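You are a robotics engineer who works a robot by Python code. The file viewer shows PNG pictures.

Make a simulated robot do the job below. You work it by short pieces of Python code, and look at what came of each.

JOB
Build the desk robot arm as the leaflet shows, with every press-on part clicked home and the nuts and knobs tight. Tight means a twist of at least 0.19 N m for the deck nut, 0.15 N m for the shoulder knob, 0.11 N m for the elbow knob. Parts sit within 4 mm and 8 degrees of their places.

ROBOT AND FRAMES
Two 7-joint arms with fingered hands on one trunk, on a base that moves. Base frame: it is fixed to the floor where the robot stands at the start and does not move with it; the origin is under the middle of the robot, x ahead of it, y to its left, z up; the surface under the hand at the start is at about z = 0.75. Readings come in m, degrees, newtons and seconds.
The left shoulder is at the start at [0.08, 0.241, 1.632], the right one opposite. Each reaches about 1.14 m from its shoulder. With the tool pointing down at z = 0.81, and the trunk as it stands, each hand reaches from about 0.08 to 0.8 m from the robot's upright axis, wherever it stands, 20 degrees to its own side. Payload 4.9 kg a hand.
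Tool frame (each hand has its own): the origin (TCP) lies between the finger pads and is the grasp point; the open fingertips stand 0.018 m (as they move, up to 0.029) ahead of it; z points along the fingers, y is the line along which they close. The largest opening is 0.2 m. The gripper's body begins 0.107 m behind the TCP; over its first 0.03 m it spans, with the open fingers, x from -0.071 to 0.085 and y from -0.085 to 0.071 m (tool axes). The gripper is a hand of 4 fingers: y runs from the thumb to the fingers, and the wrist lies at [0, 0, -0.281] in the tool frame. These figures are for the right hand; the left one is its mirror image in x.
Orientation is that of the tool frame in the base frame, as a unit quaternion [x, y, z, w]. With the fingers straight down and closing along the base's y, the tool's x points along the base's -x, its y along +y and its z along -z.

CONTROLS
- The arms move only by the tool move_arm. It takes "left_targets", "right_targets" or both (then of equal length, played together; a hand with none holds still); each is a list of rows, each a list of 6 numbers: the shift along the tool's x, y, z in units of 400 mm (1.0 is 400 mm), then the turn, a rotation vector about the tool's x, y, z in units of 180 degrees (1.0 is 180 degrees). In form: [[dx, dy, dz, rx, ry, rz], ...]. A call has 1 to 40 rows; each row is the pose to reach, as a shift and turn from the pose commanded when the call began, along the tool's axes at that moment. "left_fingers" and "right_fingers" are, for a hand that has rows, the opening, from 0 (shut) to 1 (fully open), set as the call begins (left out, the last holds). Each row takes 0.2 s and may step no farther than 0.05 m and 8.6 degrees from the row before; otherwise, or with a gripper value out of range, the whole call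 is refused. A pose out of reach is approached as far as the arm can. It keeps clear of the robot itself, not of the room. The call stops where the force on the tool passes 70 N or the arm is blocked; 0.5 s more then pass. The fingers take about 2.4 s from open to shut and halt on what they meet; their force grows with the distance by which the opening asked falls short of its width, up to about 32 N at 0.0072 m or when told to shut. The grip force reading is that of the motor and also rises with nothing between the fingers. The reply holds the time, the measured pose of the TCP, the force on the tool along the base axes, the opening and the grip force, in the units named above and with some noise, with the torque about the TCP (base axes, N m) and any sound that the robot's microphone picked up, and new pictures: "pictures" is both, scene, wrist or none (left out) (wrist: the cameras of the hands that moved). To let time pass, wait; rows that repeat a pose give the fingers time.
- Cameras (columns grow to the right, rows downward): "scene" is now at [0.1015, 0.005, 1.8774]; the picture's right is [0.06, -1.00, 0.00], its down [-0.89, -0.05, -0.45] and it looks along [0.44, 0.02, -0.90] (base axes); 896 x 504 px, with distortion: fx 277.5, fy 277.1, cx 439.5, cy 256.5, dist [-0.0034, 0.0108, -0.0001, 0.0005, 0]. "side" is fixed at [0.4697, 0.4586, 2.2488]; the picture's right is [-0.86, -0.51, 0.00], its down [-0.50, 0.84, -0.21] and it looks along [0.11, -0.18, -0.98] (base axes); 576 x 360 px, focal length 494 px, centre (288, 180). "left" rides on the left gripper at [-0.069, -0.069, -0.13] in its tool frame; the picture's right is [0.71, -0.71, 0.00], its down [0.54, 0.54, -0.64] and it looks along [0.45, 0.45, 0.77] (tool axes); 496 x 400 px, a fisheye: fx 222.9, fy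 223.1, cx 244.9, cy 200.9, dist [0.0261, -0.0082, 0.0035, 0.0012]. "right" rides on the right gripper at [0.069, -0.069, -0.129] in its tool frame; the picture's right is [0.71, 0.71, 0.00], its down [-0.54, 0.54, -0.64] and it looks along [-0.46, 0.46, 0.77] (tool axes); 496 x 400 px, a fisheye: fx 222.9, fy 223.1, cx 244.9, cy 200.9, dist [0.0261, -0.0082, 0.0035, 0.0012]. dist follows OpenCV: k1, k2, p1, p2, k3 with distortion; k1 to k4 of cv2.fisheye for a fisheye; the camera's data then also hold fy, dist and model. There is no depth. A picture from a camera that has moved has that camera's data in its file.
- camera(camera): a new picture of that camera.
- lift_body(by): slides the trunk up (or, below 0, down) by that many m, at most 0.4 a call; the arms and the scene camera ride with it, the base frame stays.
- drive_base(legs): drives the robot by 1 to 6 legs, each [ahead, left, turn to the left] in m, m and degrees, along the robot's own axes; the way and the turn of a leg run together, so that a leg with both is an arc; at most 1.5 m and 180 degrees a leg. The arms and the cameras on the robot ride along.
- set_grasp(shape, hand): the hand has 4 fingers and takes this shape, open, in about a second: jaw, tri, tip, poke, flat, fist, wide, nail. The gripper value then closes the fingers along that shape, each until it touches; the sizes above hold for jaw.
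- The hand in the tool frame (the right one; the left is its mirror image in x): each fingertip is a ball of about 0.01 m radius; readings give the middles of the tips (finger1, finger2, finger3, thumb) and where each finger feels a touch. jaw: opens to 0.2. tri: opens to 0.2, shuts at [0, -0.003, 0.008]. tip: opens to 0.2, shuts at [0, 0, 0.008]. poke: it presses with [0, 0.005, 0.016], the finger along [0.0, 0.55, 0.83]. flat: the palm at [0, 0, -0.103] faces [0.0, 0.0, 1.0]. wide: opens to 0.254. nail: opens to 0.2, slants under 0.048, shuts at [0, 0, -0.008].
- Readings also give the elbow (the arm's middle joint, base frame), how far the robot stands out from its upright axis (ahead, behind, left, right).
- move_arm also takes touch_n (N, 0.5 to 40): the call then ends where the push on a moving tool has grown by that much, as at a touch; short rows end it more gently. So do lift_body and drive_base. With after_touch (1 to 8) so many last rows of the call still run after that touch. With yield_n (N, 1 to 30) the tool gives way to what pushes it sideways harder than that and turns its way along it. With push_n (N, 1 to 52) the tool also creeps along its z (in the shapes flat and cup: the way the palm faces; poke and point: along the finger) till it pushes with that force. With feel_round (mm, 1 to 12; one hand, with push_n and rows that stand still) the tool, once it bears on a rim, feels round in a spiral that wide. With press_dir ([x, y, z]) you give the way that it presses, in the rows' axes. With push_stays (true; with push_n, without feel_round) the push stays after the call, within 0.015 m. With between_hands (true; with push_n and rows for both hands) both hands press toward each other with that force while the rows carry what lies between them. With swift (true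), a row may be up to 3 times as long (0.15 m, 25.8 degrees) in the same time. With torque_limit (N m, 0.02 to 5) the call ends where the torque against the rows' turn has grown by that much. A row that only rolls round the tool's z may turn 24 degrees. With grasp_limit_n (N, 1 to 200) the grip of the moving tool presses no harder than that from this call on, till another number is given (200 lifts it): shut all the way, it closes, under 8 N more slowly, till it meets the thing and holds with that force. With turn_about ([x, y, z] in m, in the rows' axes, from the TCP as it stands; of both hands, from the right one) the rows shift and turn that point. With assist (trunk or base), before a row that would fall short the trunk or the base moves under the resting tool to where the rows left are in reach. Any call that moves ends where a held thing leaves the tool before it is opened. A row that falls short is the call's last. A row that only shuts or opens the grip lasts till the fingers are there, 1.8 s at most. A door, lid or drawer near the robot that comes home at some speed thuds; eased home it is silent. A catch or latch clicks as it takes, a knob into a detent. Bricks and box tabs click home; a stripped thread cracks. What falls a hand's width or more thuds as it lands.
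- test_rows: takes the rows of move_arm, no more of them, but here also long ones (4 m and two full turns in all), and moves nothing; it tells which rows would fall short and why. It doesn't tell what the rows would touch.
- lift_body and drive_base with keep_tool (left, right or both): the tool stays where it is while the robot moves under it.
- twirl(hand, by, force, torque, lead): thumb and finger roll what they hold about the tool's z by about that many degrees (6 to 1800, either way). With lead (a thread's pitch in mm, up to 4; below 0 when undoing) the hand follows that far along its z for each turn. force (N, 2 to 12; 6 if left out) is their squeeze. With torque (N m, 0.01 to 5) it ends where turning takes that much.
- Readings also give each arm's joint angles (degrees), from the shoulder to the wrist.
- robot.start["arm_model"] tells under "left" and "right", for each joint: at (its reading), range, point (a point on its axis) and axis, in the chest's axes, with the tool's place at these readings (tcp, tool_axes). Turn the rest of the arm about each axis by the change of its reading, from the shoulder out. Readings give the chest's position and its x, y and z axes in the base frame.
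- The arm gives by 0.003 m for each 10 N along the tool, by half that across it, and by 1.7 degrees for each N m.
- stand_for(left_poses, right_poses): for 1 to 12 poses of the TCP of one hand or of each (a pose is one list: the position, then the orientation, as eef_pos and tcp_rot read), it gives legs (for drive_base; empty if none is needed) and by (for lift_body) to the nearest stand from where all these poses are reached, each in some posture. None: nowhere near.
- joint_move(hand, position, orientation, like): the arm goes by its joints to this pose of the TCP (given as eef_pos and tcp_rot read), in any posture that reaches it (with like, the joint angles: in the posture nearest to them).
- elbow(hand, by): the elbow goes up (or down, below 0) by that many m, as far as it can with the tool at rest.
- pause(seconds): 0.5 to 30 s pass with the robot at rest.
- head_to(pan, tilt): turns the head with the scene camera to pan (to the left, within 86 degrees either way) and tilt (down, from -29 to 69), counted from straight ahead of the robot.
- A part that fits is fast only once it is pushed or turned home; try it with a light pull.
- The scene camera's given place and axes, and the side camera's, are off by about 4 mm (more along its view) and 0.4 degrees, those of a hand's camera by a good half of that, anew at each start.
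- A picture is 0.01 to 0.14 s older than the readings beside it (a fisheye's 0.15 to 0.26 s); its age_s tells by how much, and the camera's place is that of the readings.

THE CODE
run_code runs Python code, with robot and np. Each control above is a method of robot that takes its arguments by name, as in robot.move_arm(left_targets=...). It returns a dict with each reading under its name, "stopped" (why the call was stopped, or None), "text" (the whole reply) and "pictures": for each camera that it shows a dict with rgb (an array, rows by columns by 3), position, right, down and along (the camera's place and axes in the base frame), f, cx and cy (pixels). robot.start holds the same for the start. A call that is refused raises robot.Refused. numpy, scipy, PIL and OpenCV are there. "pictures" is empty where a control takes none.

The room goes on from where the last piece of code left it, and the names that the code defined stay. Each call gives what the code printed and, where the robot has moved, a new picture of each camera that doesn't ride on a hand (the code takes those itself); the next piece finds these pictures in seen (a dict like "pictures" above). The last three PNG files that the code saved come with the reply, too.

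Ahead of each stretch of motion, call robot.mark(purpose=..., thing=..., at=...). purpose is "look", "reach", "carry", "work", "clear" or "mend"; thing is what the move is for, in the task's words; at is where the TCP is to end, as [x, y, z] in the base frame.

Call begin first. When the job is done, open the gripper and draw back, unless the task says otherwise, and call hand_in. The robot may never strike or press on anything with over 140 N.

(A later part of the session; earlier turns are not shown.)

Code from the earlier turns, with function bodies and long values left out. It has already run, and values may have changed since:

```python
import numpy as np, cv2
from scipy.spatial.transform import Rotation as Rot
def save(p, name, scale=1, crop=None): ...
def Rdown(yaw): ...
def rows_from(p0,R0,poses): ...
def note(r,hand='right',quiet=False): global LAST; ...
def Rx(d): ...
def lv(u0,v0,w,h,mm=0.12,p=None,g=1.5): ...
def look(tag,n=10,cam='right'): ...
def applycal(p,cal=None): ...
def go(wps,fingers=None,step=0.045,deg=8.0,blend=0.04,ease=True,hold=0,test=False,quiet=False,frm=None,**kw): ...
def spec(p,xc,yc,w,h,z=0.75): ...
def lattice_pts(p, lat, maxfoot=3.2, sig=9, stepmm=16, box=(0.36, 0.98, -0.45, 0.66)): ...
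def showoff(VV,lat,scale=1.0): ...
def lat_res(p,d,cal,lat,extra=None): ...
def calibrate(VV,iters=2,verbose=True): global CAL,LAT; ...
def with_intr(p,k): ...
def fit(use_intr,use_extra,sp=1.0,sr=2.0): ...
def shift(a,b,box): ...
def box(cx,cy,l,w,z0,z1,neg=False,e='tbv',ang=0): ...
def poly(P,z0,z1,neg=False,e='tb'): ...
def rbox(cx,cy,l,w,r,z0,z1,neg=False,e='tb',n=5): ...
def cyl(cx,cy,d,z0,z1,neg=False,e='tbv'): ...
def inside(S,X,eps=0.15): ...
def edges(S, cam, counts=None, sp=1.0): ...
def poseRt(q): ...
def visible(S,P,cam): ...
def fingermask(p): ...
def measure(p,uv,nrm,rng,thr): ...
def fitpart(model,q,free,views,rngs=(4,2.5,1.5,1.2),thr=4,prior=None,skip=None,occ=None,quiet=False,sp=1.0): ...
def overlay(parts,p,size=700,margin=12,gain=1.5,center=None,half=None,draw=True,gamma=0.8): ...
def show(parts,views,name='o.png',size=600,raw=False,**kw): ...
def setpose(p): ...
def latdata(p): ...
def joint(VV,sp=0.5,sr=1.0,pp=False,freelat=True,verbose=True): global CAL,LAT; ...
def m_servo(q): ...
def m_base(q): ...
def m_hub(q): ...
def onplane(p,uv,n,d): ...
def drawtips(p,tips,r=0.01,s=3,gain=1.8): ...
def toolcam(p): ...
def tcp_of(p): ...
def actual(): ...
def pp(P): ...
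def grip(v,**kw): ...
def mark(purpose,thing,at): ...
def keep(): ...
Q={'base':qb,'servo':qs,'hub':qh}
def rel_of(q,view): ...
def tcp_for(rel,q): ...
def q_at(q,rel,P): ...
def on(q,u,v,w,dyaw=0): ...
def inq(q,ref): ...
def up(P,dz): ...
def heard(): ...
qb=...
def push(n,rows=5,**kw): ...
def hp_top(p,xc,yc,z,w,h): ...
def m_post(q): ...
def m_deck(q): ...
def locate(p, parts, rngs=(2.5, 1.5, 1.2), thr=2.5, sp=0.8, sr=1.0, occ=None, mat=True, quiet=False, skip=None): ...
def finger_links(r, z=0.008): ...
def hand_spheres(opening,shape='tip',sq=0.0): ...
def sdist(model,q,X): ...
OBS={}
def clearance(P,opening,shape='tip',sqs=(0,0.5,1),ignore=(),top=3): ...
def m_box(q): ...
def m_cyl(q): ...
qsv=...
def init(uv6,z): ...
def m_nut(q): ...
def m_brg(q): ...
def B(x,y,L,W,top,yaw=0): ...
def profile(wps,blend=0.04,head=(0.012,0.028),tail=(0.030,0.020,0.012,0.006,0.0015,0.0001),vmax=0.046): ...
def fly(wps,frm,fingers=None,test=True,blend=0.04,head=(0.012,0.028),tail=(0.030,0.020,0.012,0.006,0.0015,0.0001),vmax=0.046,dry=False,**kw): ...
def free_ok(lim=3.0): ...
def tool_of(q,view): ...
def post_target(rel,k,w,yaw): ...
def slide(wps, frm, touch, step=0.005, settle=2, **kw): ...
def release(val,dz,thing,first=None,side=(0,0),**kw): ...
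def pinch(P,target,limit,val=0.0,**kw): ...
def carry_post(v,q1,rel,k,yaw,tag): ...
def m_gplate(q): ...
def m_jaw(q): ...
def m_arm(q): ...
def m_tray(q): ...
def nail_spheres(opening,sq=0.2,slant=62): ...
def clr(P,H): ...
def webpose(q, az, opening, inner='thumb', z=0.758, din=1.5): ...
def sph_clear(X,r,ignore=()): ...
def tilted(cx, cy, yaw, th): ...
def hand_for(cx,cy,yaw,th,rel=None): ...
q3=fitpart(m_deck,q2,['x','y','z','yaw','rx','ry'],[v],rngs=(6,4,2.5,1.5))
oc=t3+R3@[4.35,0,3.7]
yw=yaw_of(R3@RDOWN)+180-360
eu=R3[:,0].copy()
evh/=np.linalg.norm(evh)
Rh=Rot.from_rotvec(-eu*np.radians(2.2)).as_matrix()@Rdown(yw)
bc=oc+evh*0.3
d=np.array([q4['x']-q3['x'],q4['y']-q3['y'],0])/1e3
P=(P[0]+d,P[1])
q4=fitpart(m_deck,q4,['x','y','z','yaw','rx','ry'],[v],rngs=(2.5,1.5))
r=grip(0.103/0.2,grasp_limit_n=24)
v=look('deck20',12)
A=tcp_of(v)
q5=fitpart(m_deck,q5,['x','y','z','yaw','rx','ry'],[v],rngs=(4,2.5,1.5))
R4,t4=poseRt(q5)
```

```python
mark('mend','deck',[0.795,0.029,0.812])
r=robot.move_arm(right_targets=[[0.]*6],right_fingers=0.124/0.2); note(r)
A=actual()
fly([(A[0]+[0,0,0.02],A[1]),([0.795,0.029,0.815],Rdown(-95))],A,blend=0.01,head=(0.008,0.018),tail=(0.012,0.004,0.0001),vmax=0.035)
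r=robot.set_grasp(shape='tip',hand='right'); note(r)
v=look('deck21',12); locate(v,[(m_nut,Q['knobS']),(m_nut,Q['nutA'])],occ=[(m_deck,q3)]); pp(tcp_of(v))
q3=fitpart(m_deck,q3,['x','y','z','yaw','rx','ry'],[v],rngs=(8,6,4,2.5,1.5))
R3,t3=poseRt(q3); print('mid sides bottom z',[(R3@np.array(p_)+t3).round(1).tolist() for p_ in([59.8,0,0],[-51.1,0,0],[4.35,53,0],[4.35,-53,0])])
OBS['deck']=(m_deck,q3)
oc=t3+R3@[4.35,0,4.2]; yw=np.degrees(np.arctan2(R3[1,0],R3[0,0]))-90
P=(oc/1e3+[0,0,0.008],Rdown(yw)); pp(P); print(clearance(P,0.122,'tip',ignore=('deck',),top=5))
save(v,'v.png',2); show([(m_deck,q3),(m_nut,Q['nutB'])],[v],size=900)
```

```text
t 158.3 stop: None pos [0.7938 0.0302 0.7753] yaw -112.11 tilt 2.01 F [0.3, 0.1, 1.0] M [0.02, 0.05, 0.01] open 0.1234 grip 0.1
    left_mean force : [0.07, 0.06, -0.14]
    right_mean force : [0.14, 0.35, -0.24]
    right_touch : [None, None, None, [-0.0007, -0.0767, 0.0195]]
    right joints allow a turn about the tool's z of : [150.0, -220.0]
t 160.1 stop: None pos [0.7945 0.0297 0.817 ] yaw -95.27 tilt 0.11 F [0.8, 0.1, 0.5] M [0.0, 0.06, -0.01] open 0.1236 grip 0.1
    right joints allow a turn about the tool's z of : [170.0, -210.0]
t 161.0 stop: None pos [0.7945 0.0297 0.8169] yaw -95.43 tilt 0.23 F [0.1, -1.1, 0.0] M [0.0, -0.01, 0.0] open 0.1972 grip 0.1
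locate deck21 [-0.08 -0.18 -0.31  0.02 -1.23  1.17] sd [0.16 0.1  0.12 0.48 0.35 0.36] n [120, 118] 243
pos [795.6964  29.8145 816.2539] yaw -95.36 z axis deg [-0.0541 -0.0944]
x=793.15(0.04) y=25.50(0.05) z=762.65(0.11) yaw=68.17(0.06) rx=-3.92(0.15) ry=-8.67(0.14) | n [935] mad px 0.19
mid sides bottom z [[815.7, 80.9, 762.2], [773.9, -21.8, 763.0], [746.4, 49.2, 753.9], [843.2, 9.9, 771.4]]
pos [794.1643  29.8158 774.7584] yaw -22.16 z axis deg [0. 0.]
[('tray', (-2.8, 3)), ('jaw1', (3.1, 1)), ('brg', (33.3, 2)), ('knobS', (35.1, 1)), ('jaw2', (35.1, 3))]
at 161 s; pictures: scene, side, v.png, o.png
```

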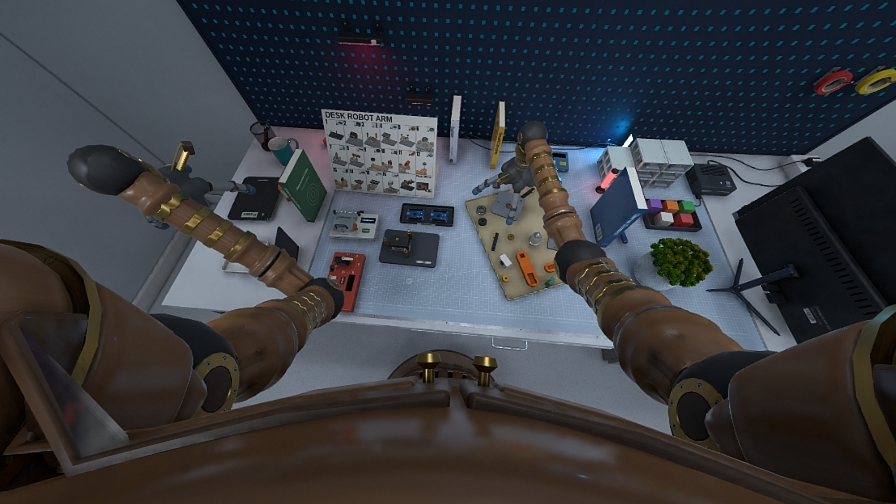

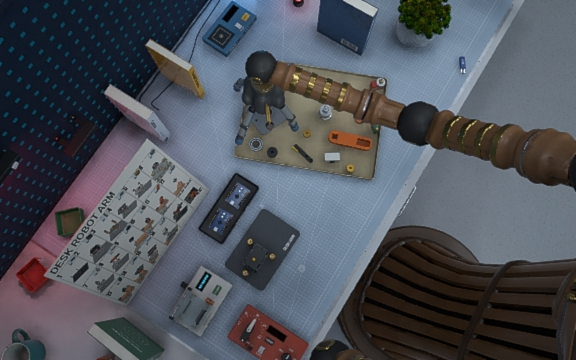

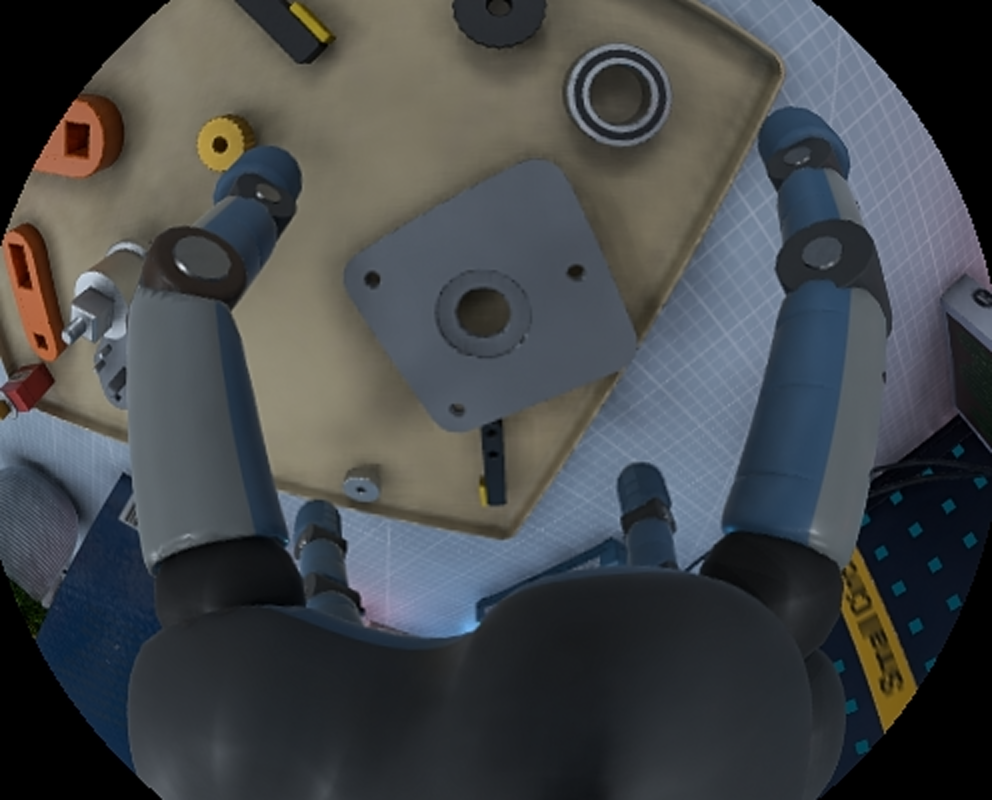

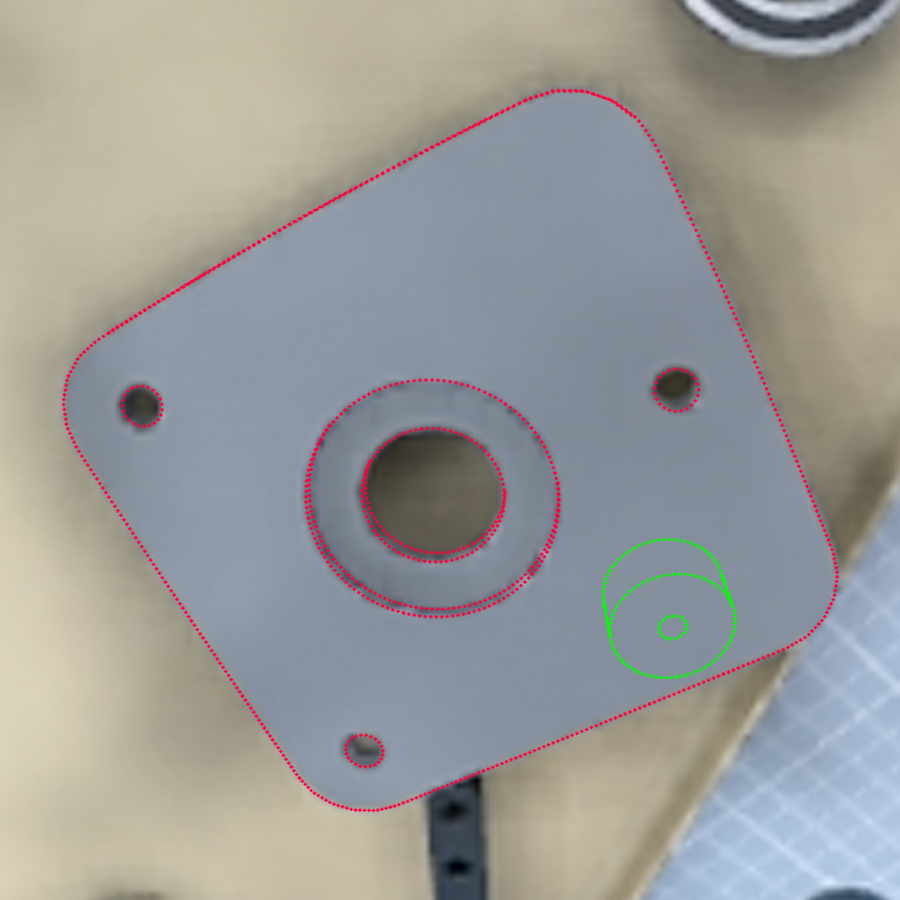

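```python
eu=R3[:,0].copy(); euh=np.array([eu[0],eu[1],0]); euh/=np.linalg.norm(euh)
def deckgrip(q):
    R_,t_=poseRt(q); oc=t_+R_@[4.35,0,4.0]; e=R_[:,0]; yw=np.degrees(np.arctan2(e[1],e[0]))-90
    Rh=Rot.from_rotvec(-euh*np.radians(1.2)).as_matrix()@Rdown(yw); return oc/1e3-Rh[:,2]*0.008,Rh
P=deckgrip(q3); pp(P); print(clearance(P,0.122,'tip',ignore=('deck',),top=3))
mark('reach','deck',P[0])
fly([up(P,0.036),up(P,0.016)],tcp_of(v),fingers=0.124/0.2,blend=0.015); free_ok()
v=look('deck22',12); locate(v,[(m_hub,Q['hub']),(m_nut,Q['nutA'])],occ=[(m_deck,q3)]); pp(tcp_of(v))
q4=fitpart(m_deck,q3,['x','y','z','yaw','rx','ry'],[v],rngs=(3,2.5,1.5))
P=deckgrip(q4); pp(P)
assert 0.120<LAST['right_opening']<0.128
r=slide([up(P,0.011),P],tcp_of(v),2.5)
print(r['right_fingertips'], r.get('right_touch'))
v=look('deck23',12); locate(v,[(m_hub,Q['hub']),(m_nut,Q['nutA'])],occ=[(m_deck,q3)]); A=tcp_of(v); pp(A)
q4=fitpart(m_deck,q4,['x','y','z','yaw','rx','ry'],[v],rngs=(2.5,1.5)); R4,t4=poseRt(q4)
print((((np.array([[0,.0635,.008],[0,-.0635,.008]])@A[1].T+A[0])*1e3-t4)@R4).round(1))
save(v,'v.png',2)
```

```text
pos [794.0392  29.8653 774.5594] yaw -22.16 z axis deg [ 1.1112 -0.4527]
[('tray', (-1.6, 3)), ('jaw1', (0.5, 1)), ('brg', (33.2, 2))]
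t 164.4 stop: None pos [0.795  0.0299 0.7914] yaw -22.04 tilt 1.15 F [0.0, 0.3, 0.3] M [0.03, 0.01, 0.03] open 0.1238 grip 0.1
    right joints allow a turn about the tool's z of : [240.0, -130.0]
locate deck22 [ 0.08  0.71  0.34 -0.03 -0.96 -0.05] sd [0.12 0.14 0.09 0.43 0.35 0.17] n [60] 315
pos [793.9938  30.1375 791.0894] yaw -22.07 z axis deg [ 1.0208 -0.4297]
x=792.94(0.06) y=25.92(0.03) z=762.61(0.11) yaw=68.17(0.05) rx=-3.52(0.11) ry=-9.23(0.11) | n [921] mad px 0.20
pos [793.7812  30.2552 774.568 ] yaw -22.09 z axis deg [ 1.1112 -0.4527]
t 166.1 stop: None pos [0.7923 0.0299 0.7749] yaw -22.04 tilt 1.15 F [0.6, 0.3, 0.3] M [0.01, -0.01, 0.0] open 0.1238 grip 0.1
    right joints allow a turn about the tool's z of : [240.0, -130.0]
[[0.1445, 0.0, -0.0121], [0.0002, 0.0713, 0.0083], [-0.1449, 0.0003, -0.0118], [0.0002, -0.0717, 0.0081]] None
locate deck23 [-0.21  1.53  1.75  0.2   0.33 -0.1 ] sd [0.14 0.14 0.15 0.61 0.41 0.24] n [57] 249
pos [792.5868  30.4742 774.692 ] yaw -22.07 z axis deg [ 1.0133 -0.4274]
x=792.98(0.06) y=25.99(0.03) z=762.44(0.09) yaw=68.10(0.05) rx=-3.35(0.09) ry=-9.25(0.10) | n [912] mad px 0.20
[[ 67.5   1.3   4.1]
 [-59.5   1.    4.9]]
at 166 s; pictures: scene, side, v.png
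```

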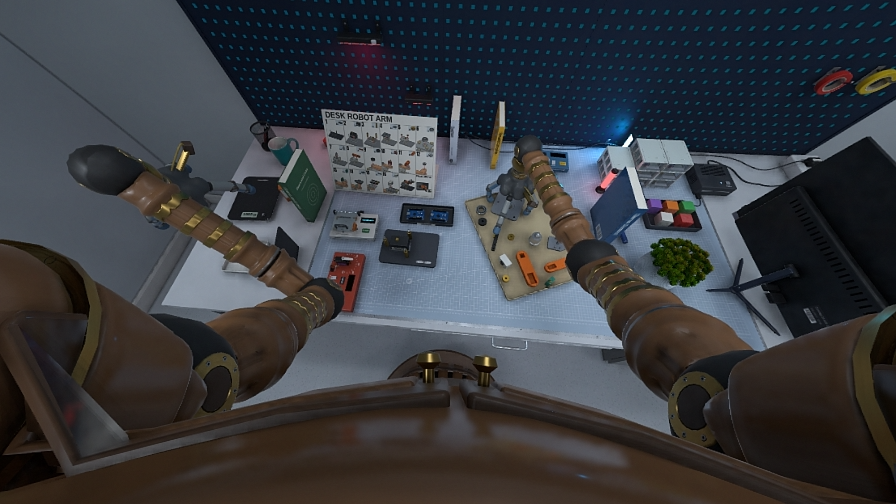

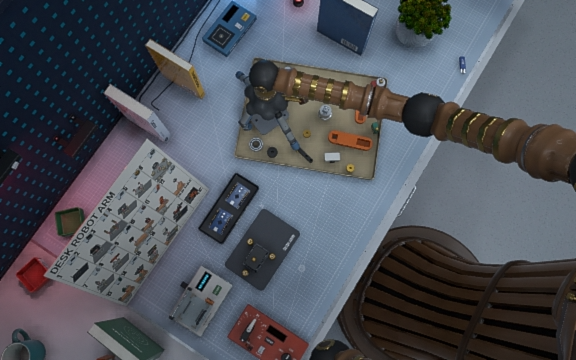

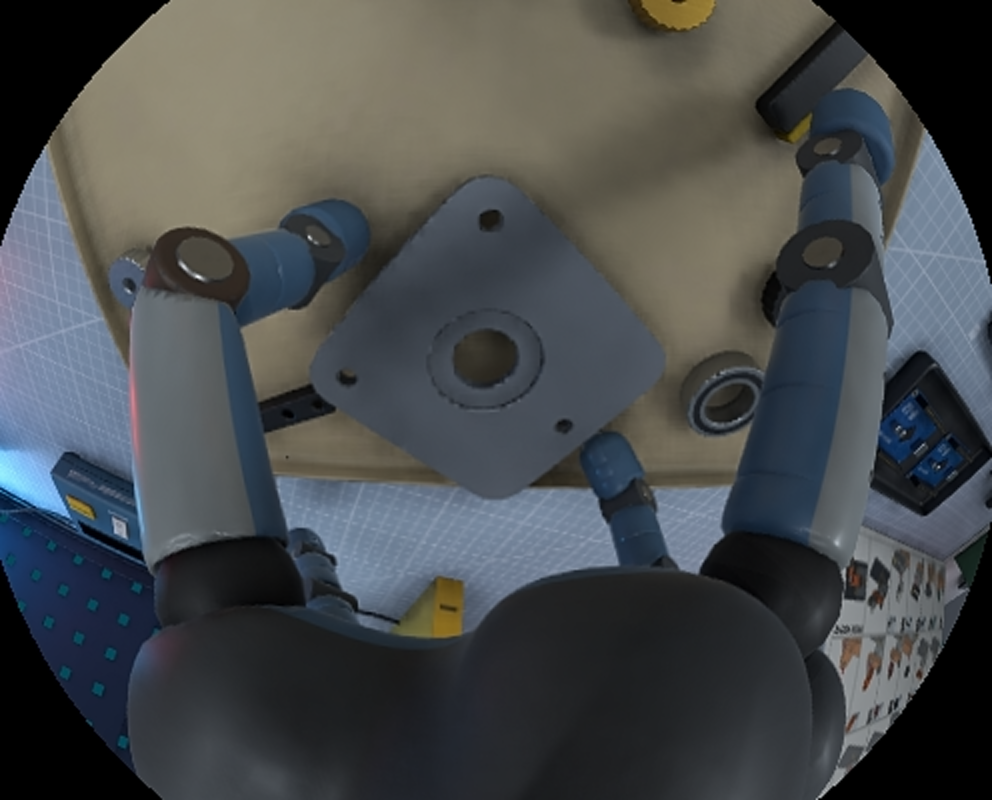

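```python
P=deckgrip(q4); P=(P[0]-[0,0,0.0002],A[1])
r=robot.move_arm(right_targets=rows_from(A[0],A[1],[P,P])); note(r)
r=grip(0.0,grasp_limit_n=24)
v=look('deck24',12); locate(v,[(m_hub,Q['hub']),(m_nut,Q['nutA'])],occ=[(m_deck,q3)]); A=tcp_of(v); pp(A)
q5=fitpart(m_deck,q4,['x','y','z','yaw','rx','ry'],[v],rngs=(2.5,1.5)); R4,t4=poseRt(q5)
print((((np.array(r['right_fingertips'])[[1,3]]@A[1].T+A[0])*1e3-t4)@R4).round(1))
rel0=tool_of(q5,v)
```

```text
t 166.6 stop: None pos [0.7937 0.0293 0.7744] yaw -22.04 tilt 1.15 F [0.1, -0.1, 0.0] M [-0.01, 0.0, 0.01] open 0.1241 grip 0.1
    right joints allow a turn about the tool's z of : [240.0, -130.0]
t 168.1 stop: None pos [0.7937 0.0297 0.7741] yaw -22.04 tilt 1.15 F [-0.2, -0.4, -0.8] M [0.0, 0.05, 0.02] open 0.1056 grip 23.7
    left_mean force : [0.04, -0.03, 0.06]
    right_mean force : [-0.03, -0.15, 0.11]
    right_touch : [None, [-0.0002, 0.056, 0.0077], None, [0.0, -0.0538, 0.0076]]
    right joints allow a turn about the tool's z of : [240.0, -130.0]
   tips [[0.1322, -0.0006, -0.0021], [0.0003, 0.063, 0.0079], [-0.1322, 0.0003, -0.002], [0.0001, -0.0609, 0.0078]]
locate deck24 [ 1.24 -0.3  -0.42 -0.46 -0.1   2.78] sd [0.12 0.14 0.09 0.46 0.38 0.18] n [55] 261
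pos [793.3725  30.2605 772.6187] yaw -22.09 z axis deg [ 1.0186 -0.4452]
x=792.96(0.06) y=26.35(0.03) z=762.83(0.09) yaw=68.29(0.05) rx=-3.53(0.09) ry=-8.98(0.10) | n [843] mad px 0.21
[[ 66.8   0.8   1.9]
 [-57.1   0.8   2.3]]
in hand mm [-0.9006 -3.7749  9.8134] axis [ 8.5025 -0.1217] yaw rel 90.38
at 168 s; pictures: scene, side
```

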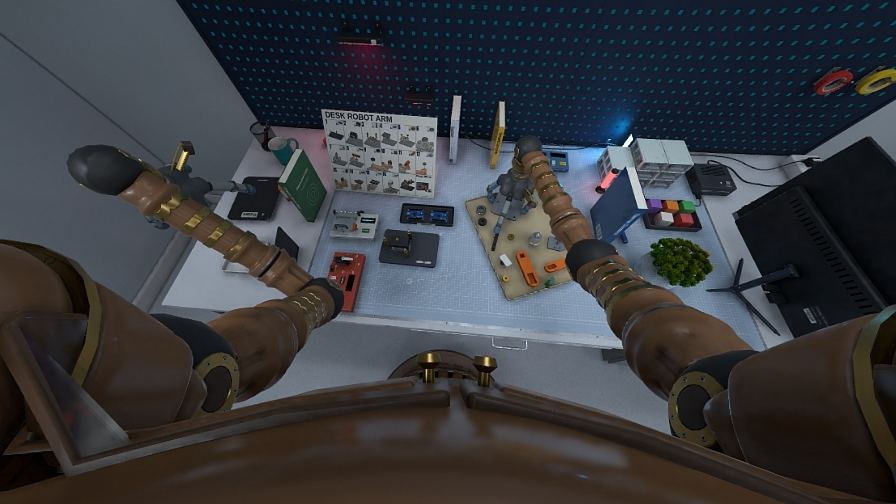

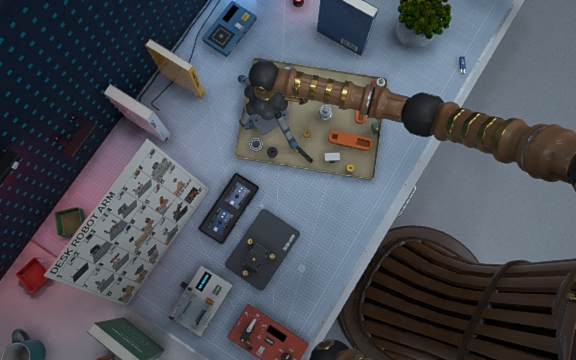

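```python
qL=dict(q5,z=q5['z']+24,rx=q5['rx']*0.6,ry=q5['ry']*0.6); PL=tcp_for(rel0,qL); pp(PL)
mark('carry','deck',PL[0])
fly([up(A,0.012),PL],A,blend=0.005,head=(0.003,0.008),tail=(0.008,0.003,0.0001),vmax=0.012)
print(LAST['right_fingertips'])
v=look('deck25',12); locate(v,[(m_hub,Q['hub']),(m_nut,Q['nutA'])],occ=[(m_deck,qL)]); A=tcp_of(v); pp(A)
q6=fitpart(m_deck,q_at(q5,rel0,A),['x','y','z','yaw','rx','ry'],[v],rngs=(5,4,2.5,1.5))
rel1=tool_of(q6,v)
save(v,'v.png',2); show([(m_deck,q6)],[v],size=900)
```

```text
pos [793.9767  30.0227 796.6667] yaw -21.92 z axis deg [-2.5743  0.952 ]
t 169.7 stop: None pos [0.7947 0.0283 0.7986] yaw -22.04 tilt 2.70 F [0.2, -0.4, -0.9] M [0.0, 0.0, 0.02] open 0.1056 grip 24.1
    right_touch : [None, [0.0003, 0.057, 0.008], None, [0.0, -0.054, 0.0083]]
    right joints allow a turn about the tool's z of : [240.0, -130.0]
[[0.1167, 0.0006, 0.0063], [0.0003, 0.063, 0.0079], [-0.1159, -0.0002, 0.0062], [0.0001, -0.0609, 0.0078]]
locate deck25 [ 0.37  0.89 -1.01  1.1  -0.41  0.54] sd [0.13 0.14 0.08 0.44 0.35 0.17] n [77] 316
pos [794.0551  29.9063 797.0458] yaw -22.07 z axis deg [-2.5088  1.014 ]
x=793.05(0.04) y=26.28(0.03) z=787.21(0.08) yaw=68.18(0.05) rx=-1.99(0.07) ry=-5.17(0.08) | n [838] mad px 0.21
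in hand mm [-0.8949 -3.7425  9.8024] axis [ 8.2184 -0.1009] yaw rel 90.24
at 170 s; pictures: scene, side, v.png, o.png
```

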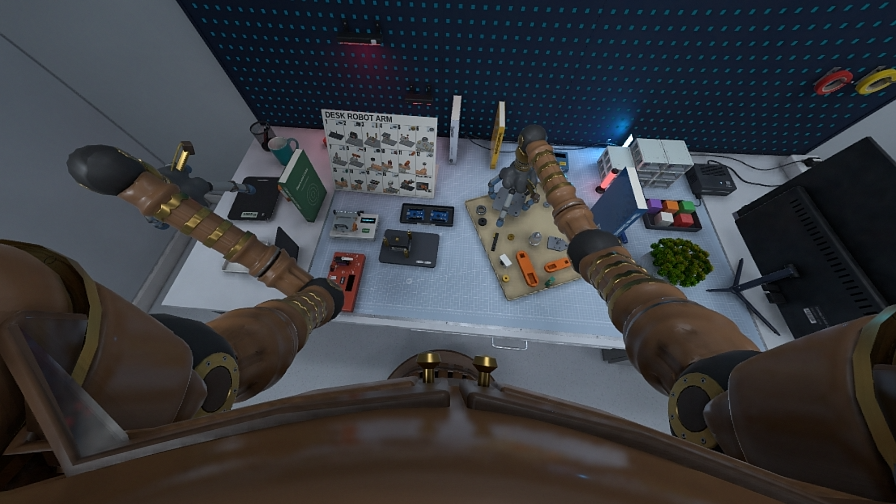

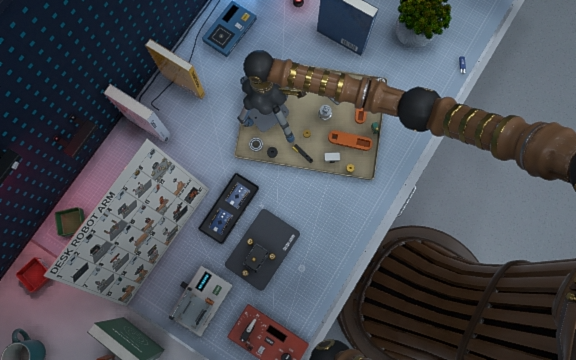

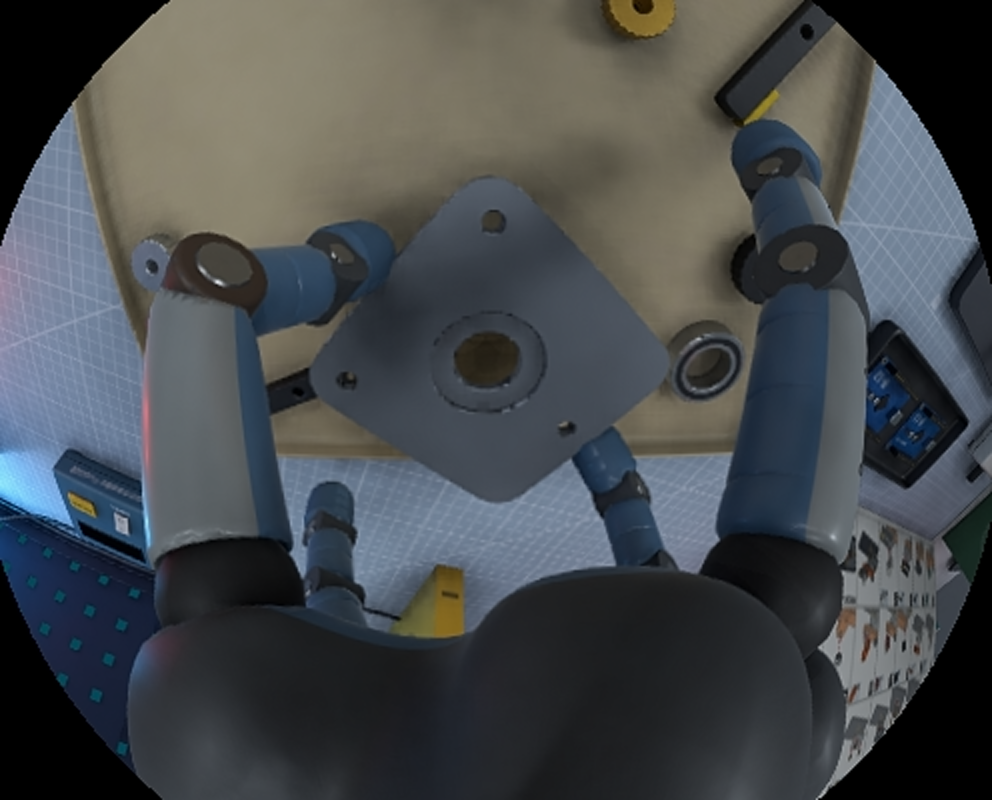

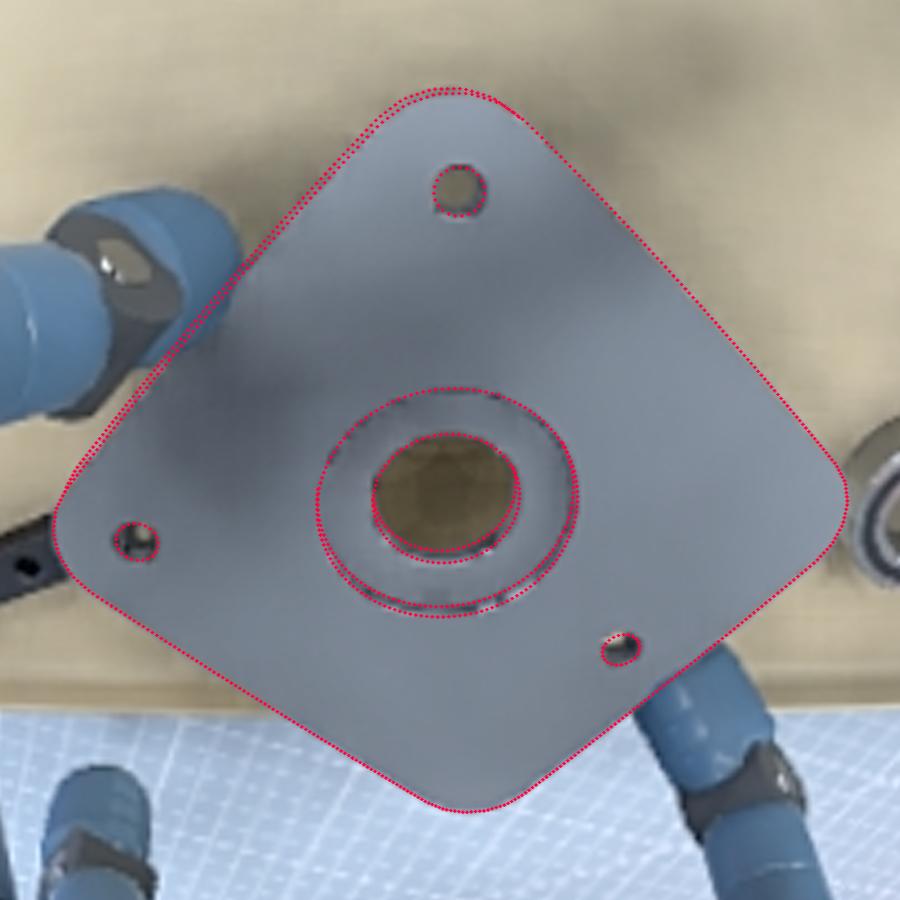

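```python
qT=dict(q6); qT.update(on(qb,0,0,44)); print(qT['z'])
PT=tcp_for(rel1,qT); pp(PT)
H=up(PT,0.024)
qM=dict(qT,x=775,y=62,z=835,yaw=70); M1=tcp_for(rel1,qM)
M2=up(H,0.022)
poses=fly([M1,M2,H],A,blend=0.03,dry=True)
print([clearance(p_,0.106,'tip',sqs=(1,),ignore=('deck',),top=1)[0] for p_ in poses[::2]], clearance(PT,0.106,'tip',sqs=(0,1),ignore=('deck',),top=4))
```

```text
804.1303955279708
pos [587.1637 445.6073 813.9532] yaw -3.24 z axis deg [-8.2109  0.3631]
17 every row is in reach
right fingertips at the last pose, as now bent (base frame): [[0.469, 0.451, 0.849], [0.588, 0.508, 0.831], [0.7, 0.439, 0.816], [0.582, 0.384, 0.831]]
[('tray', (17.5, 3)), ('tray', (47.4, 3)), ('tray', (50.7, 3)), ('boards', (51.1, 3)), ('base', (32.5, 2)), ('base', (31.3, 2)), ('base', (20.4, 2)), ('base', (9.8, 2)), ('base', (9.1, 2))] [('p1', (3.8, 2)), ('boards', (7.0, 3)), ('base', (7.3, 2)), ('servo', (10.1, 4))]
at 170 s; pictures: scene, side
```

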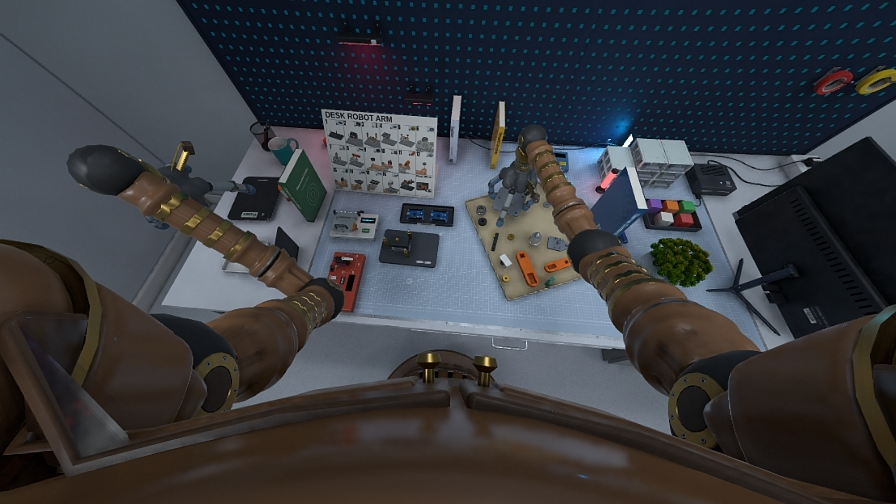

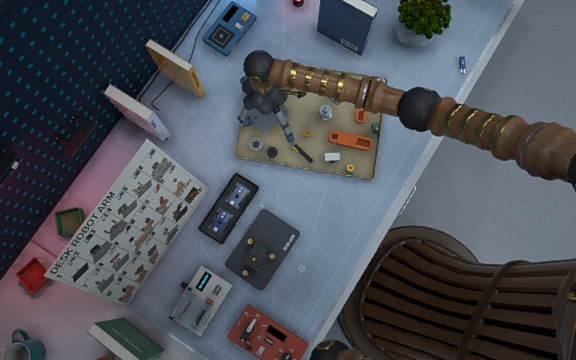

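```python
mark('carry','deck',PT[0])
fly([M1,M2,H],A,blend=0.03)
v=look('deck26',14); qh=q_at(q6,rel1,tcp_of(v))
ASM=[(m_base,qb),(m_servo,qsv),(m_post,Q['p1']),(m_post,Q['p2']),(m_post,Q['p3'])]
locate(v,ASM,occ=[(m_deck,qh)]); A=tcp_of(v); pp(A)
q7=fitpart(m_deck,q_at(q6,rel1,A),['x','y','z','yaw','rx','ry'],[v],rngs=(3,2.5,1.5)); rel2=tool_of(q7,v)
print('deck in base frame',inq(q7,qb))
save(v,'v.png',2); show([(m_deck,q7)]+ASM,[v],size=1000,half=120,center=(248,160))
```

```text
t 173.3 stop: None pos [0.5859 0.445  0.8381] yaw -2.99 tilt 8.14 F [0.1, 0.4, -0.5] M [-0.03, 0.0, -0.03] open 0.1055 grip 23.8
    right_touch : [None, [-0.0008, 0.0568, 0.0083], None, [-0.0006, -0.0543, 0.0078]]
    right joints allow a turn about the tool's z of : [220.0, -150.0]
locate deck26 [-0.89 -1.31  0.13  1.93  0.02  1.07] sd [0.11 0.12 0.09 0.38 0.33 0.26] n [406, 68, 13, 4] 433
pos [584.1295 444.6925 838.8432] yaw -2.95 z axis deg [-8.2549  0.4111]
x=583.44(0.02) y=440.81(0.04) z=829.23(0.08) yaw=87.21(0.04) rx=0.07(0.08) ry=0.30(0.08) | n [817] mad px 0.24
in hand mm [-0.9063 -3.9136  9.5859] axis [ 7.9642 -0.0668] yaw rel 90.16
deck in base frame [-1.2351  2.9273 69.0974  0.2876]
at 173 s; pictures: scene, side, v.png, o.png
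```

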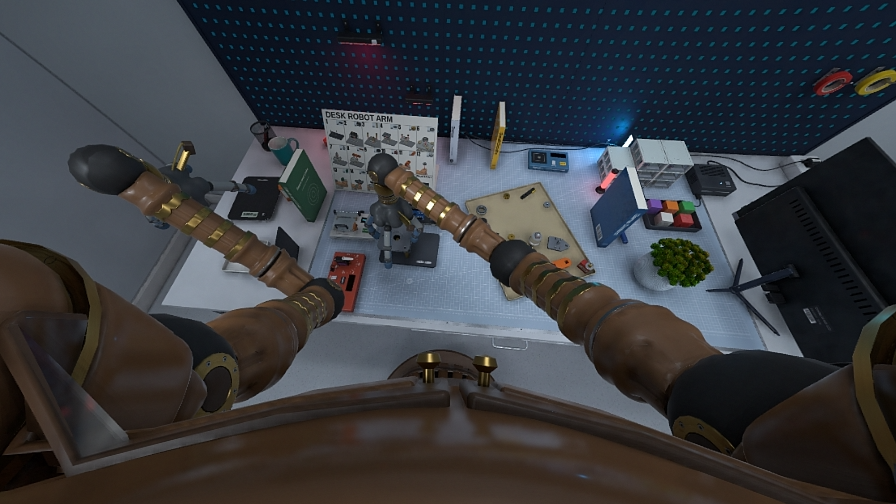

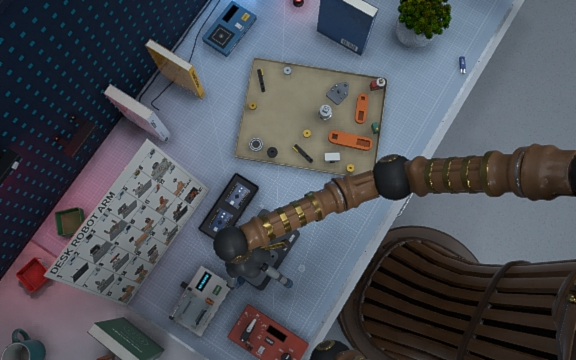

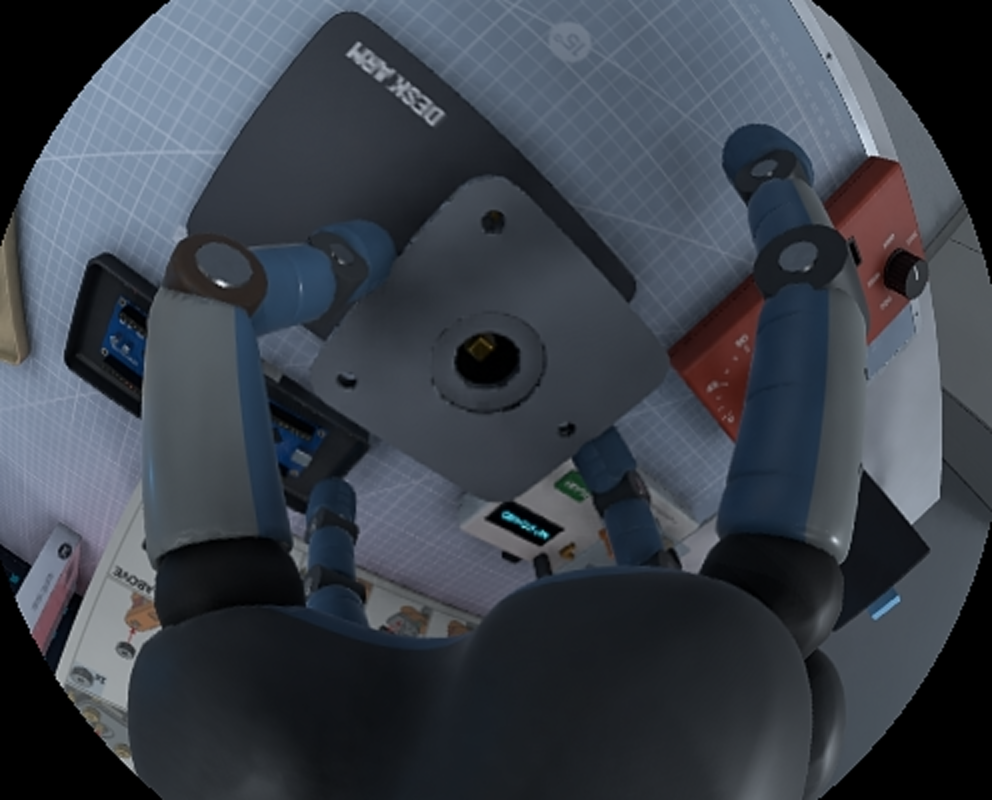

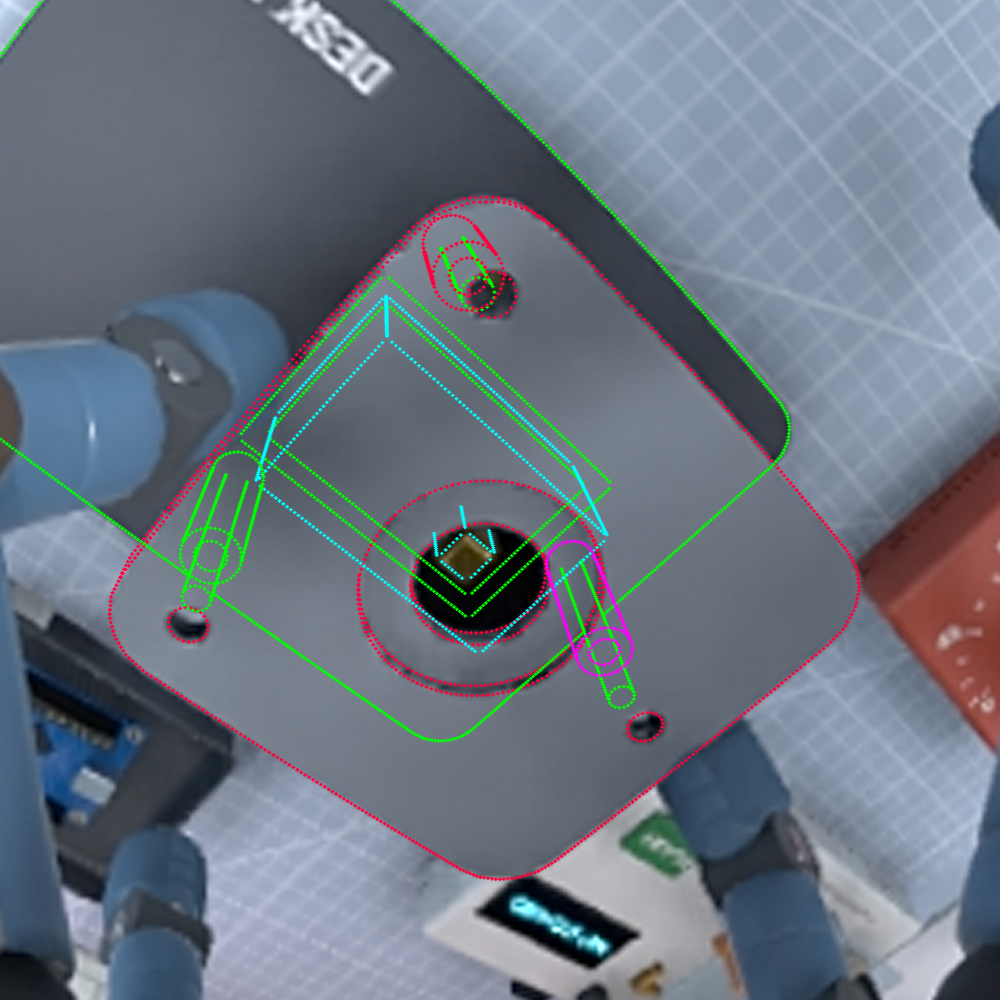

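```python
PT=tcp_for(rel2,qT)
H=up(PT,0.0205)
fly([H],A,head=(0.003,),tail=(0.003,0.001,0.0001,0.0001),vmax=0.003)
v=look('deck27',14); qh=q_at(q7,rel2,tcp_of(v))
locate(v,ASM,occ=[(m_deck,qh)]); A=tcp_of(v); pp(A)
q7=fitpart(m_deck,q_at(q7,rel2,A),['x','y','z','yaw','rx','ry'],[v],rngs=(2.5,1.5)); rel2=tool_of(q7,v)
e=inq(q7,qb); print('deck in base frame',e)
show([(m_deck,q7)]+ASM,[v],size=1000,half=100,center=(248,160))
```

```text
t 174.5 stop: None pos [0.5895 0.445  0.8336] yaw -3.45 tilt 7.80 F [-0.7, 0.3, -1.7] M [0.0, 0.01, 0.0] open 0.1055 grip 23.5
    right_touch : [None, [-0.0009, 0.0572, 0.0086], None, [-0.0003, -0.0544, 0.0081]]
    right joints allow a turn about the tool's z of : [220.0, -150.0]
locate deck27 [-0.88 -0.29  0.92 -0.79  0.88 -0.89] sd [0.1  0.11 0.09 0.37 0.32 0.24] n [384, 67, 10] 428
pos [587.5483 444.8261 834.2276] yaw -3.46 z axis deg [-7.7959  0.4455]
x=586.93(0.02) y=440.94(0.04) z=824.50(0.08) yaw=86.62(0.04) rx=0.10(0.08) ry=-0.21(0.08) | n [811] mad px 0.23
in hand mm [-0.9491 -3.9099  9.694 ] axis [ 8.0131 -0.1387] yaw rel 90.09
deck in base frame [-0.9127 -0.5491 64.3662 -0.2965]
at 175 s; pictures: scene, side, o.png
```

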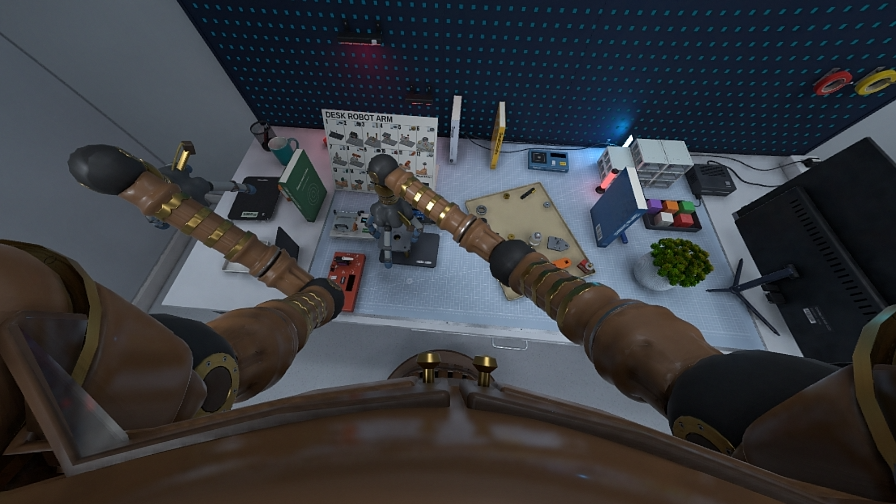

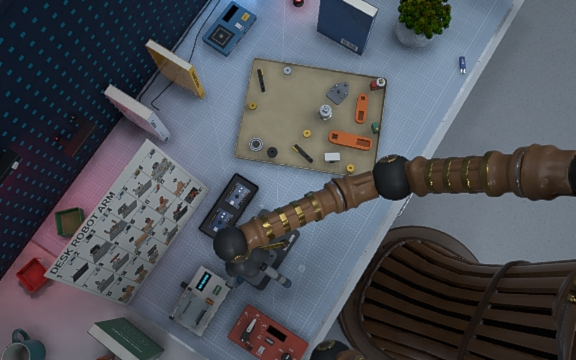

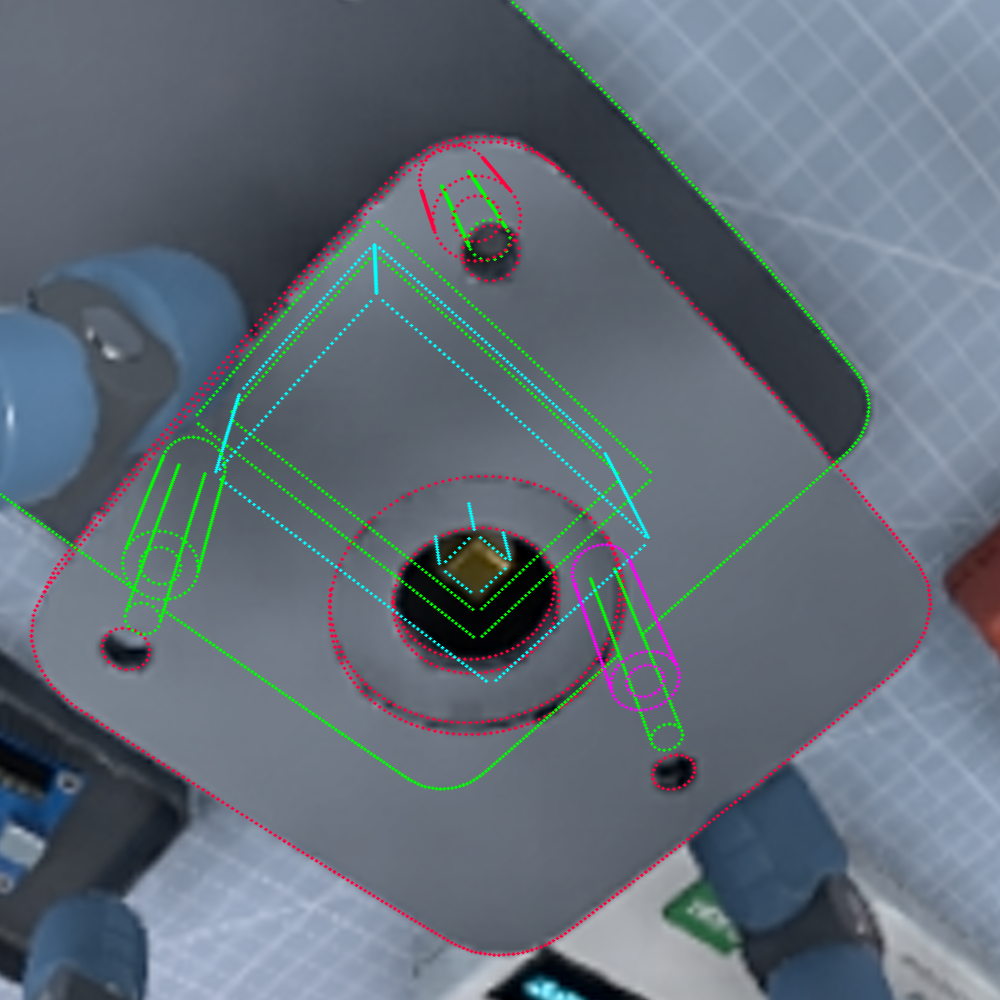

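```python
PT=tcp_for(rel2,qT)
r=slide([up(PT,0.0200),up(PT,-0.003)],A,3.5)
v=look('deck28',14); qh=q_at(q7,rel2,tcp_of(v))
locate(v,ASM,occ=[(m_deck,qh)]); A=tcp_of(v); pp(A)
q7=fitpart(m_deck,q_at(q7,rel2,A),['x','y','z','yaw','rx','ry'],[v],rngs=(3,2.5,1.5)); rel3=tool_of(q7,v)
e=inq(q7,qb); print('deck in base frame',e)
show([(m_deck,q7)]+ASM,[v],size=800,half=100,center=(248,160),raw=True)
```

```text
t 176.2 stop: stopped in row 6 (right hand): the force on the tool changed by as much as was asked; the commanded pose now lies on the row's line, as far along as the tool got pos [0.5888 0.4447 0.8244] yaw -3.10 tilt 8.03 F [-0.6, -0.8, -0.8] M [0.01, 0.01, -0.06] open 0.1055 grip 23.7
    right_touch : [None, [0.0013, 0.056, 0.0073], None, [0.0003, -0.0541, 0.0076]]
    right joints allow a turn about the tool's z of : [220.0, -150.0]
    stopped in row 6 (right hand) : the force on the tool changed by as much as was asked; the commanded pose now lies on the row's line, as far along as the tool got
locate deck28 [-0.61 -0.26  1.03  1.11 -0.57 -0.68] sd [0.1  0.1  0.08 0.36 0.31 0.23] n [448, 59, 6] 384
pos [587.5526 445.6231 823.7328] yaw -3.07 z axis deg [-8.0004  0.2149]
x=586.46(0.02) y=441.85(0.03) z=813.93(0.07) yaw=87.04(0.04) rx=0.11(0.08) ry=2.29(0.08) | n [893] mad px 0.23
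in hand mm [-0.4897 -3.7877  9.8485] axis [ 5.7238 -0.2043] yaw rel 90.11
deck in base frame [-0.0296 -0.0294 53.7962  0.12  ]
at 176 s; pictures: scene, side, o.png
```

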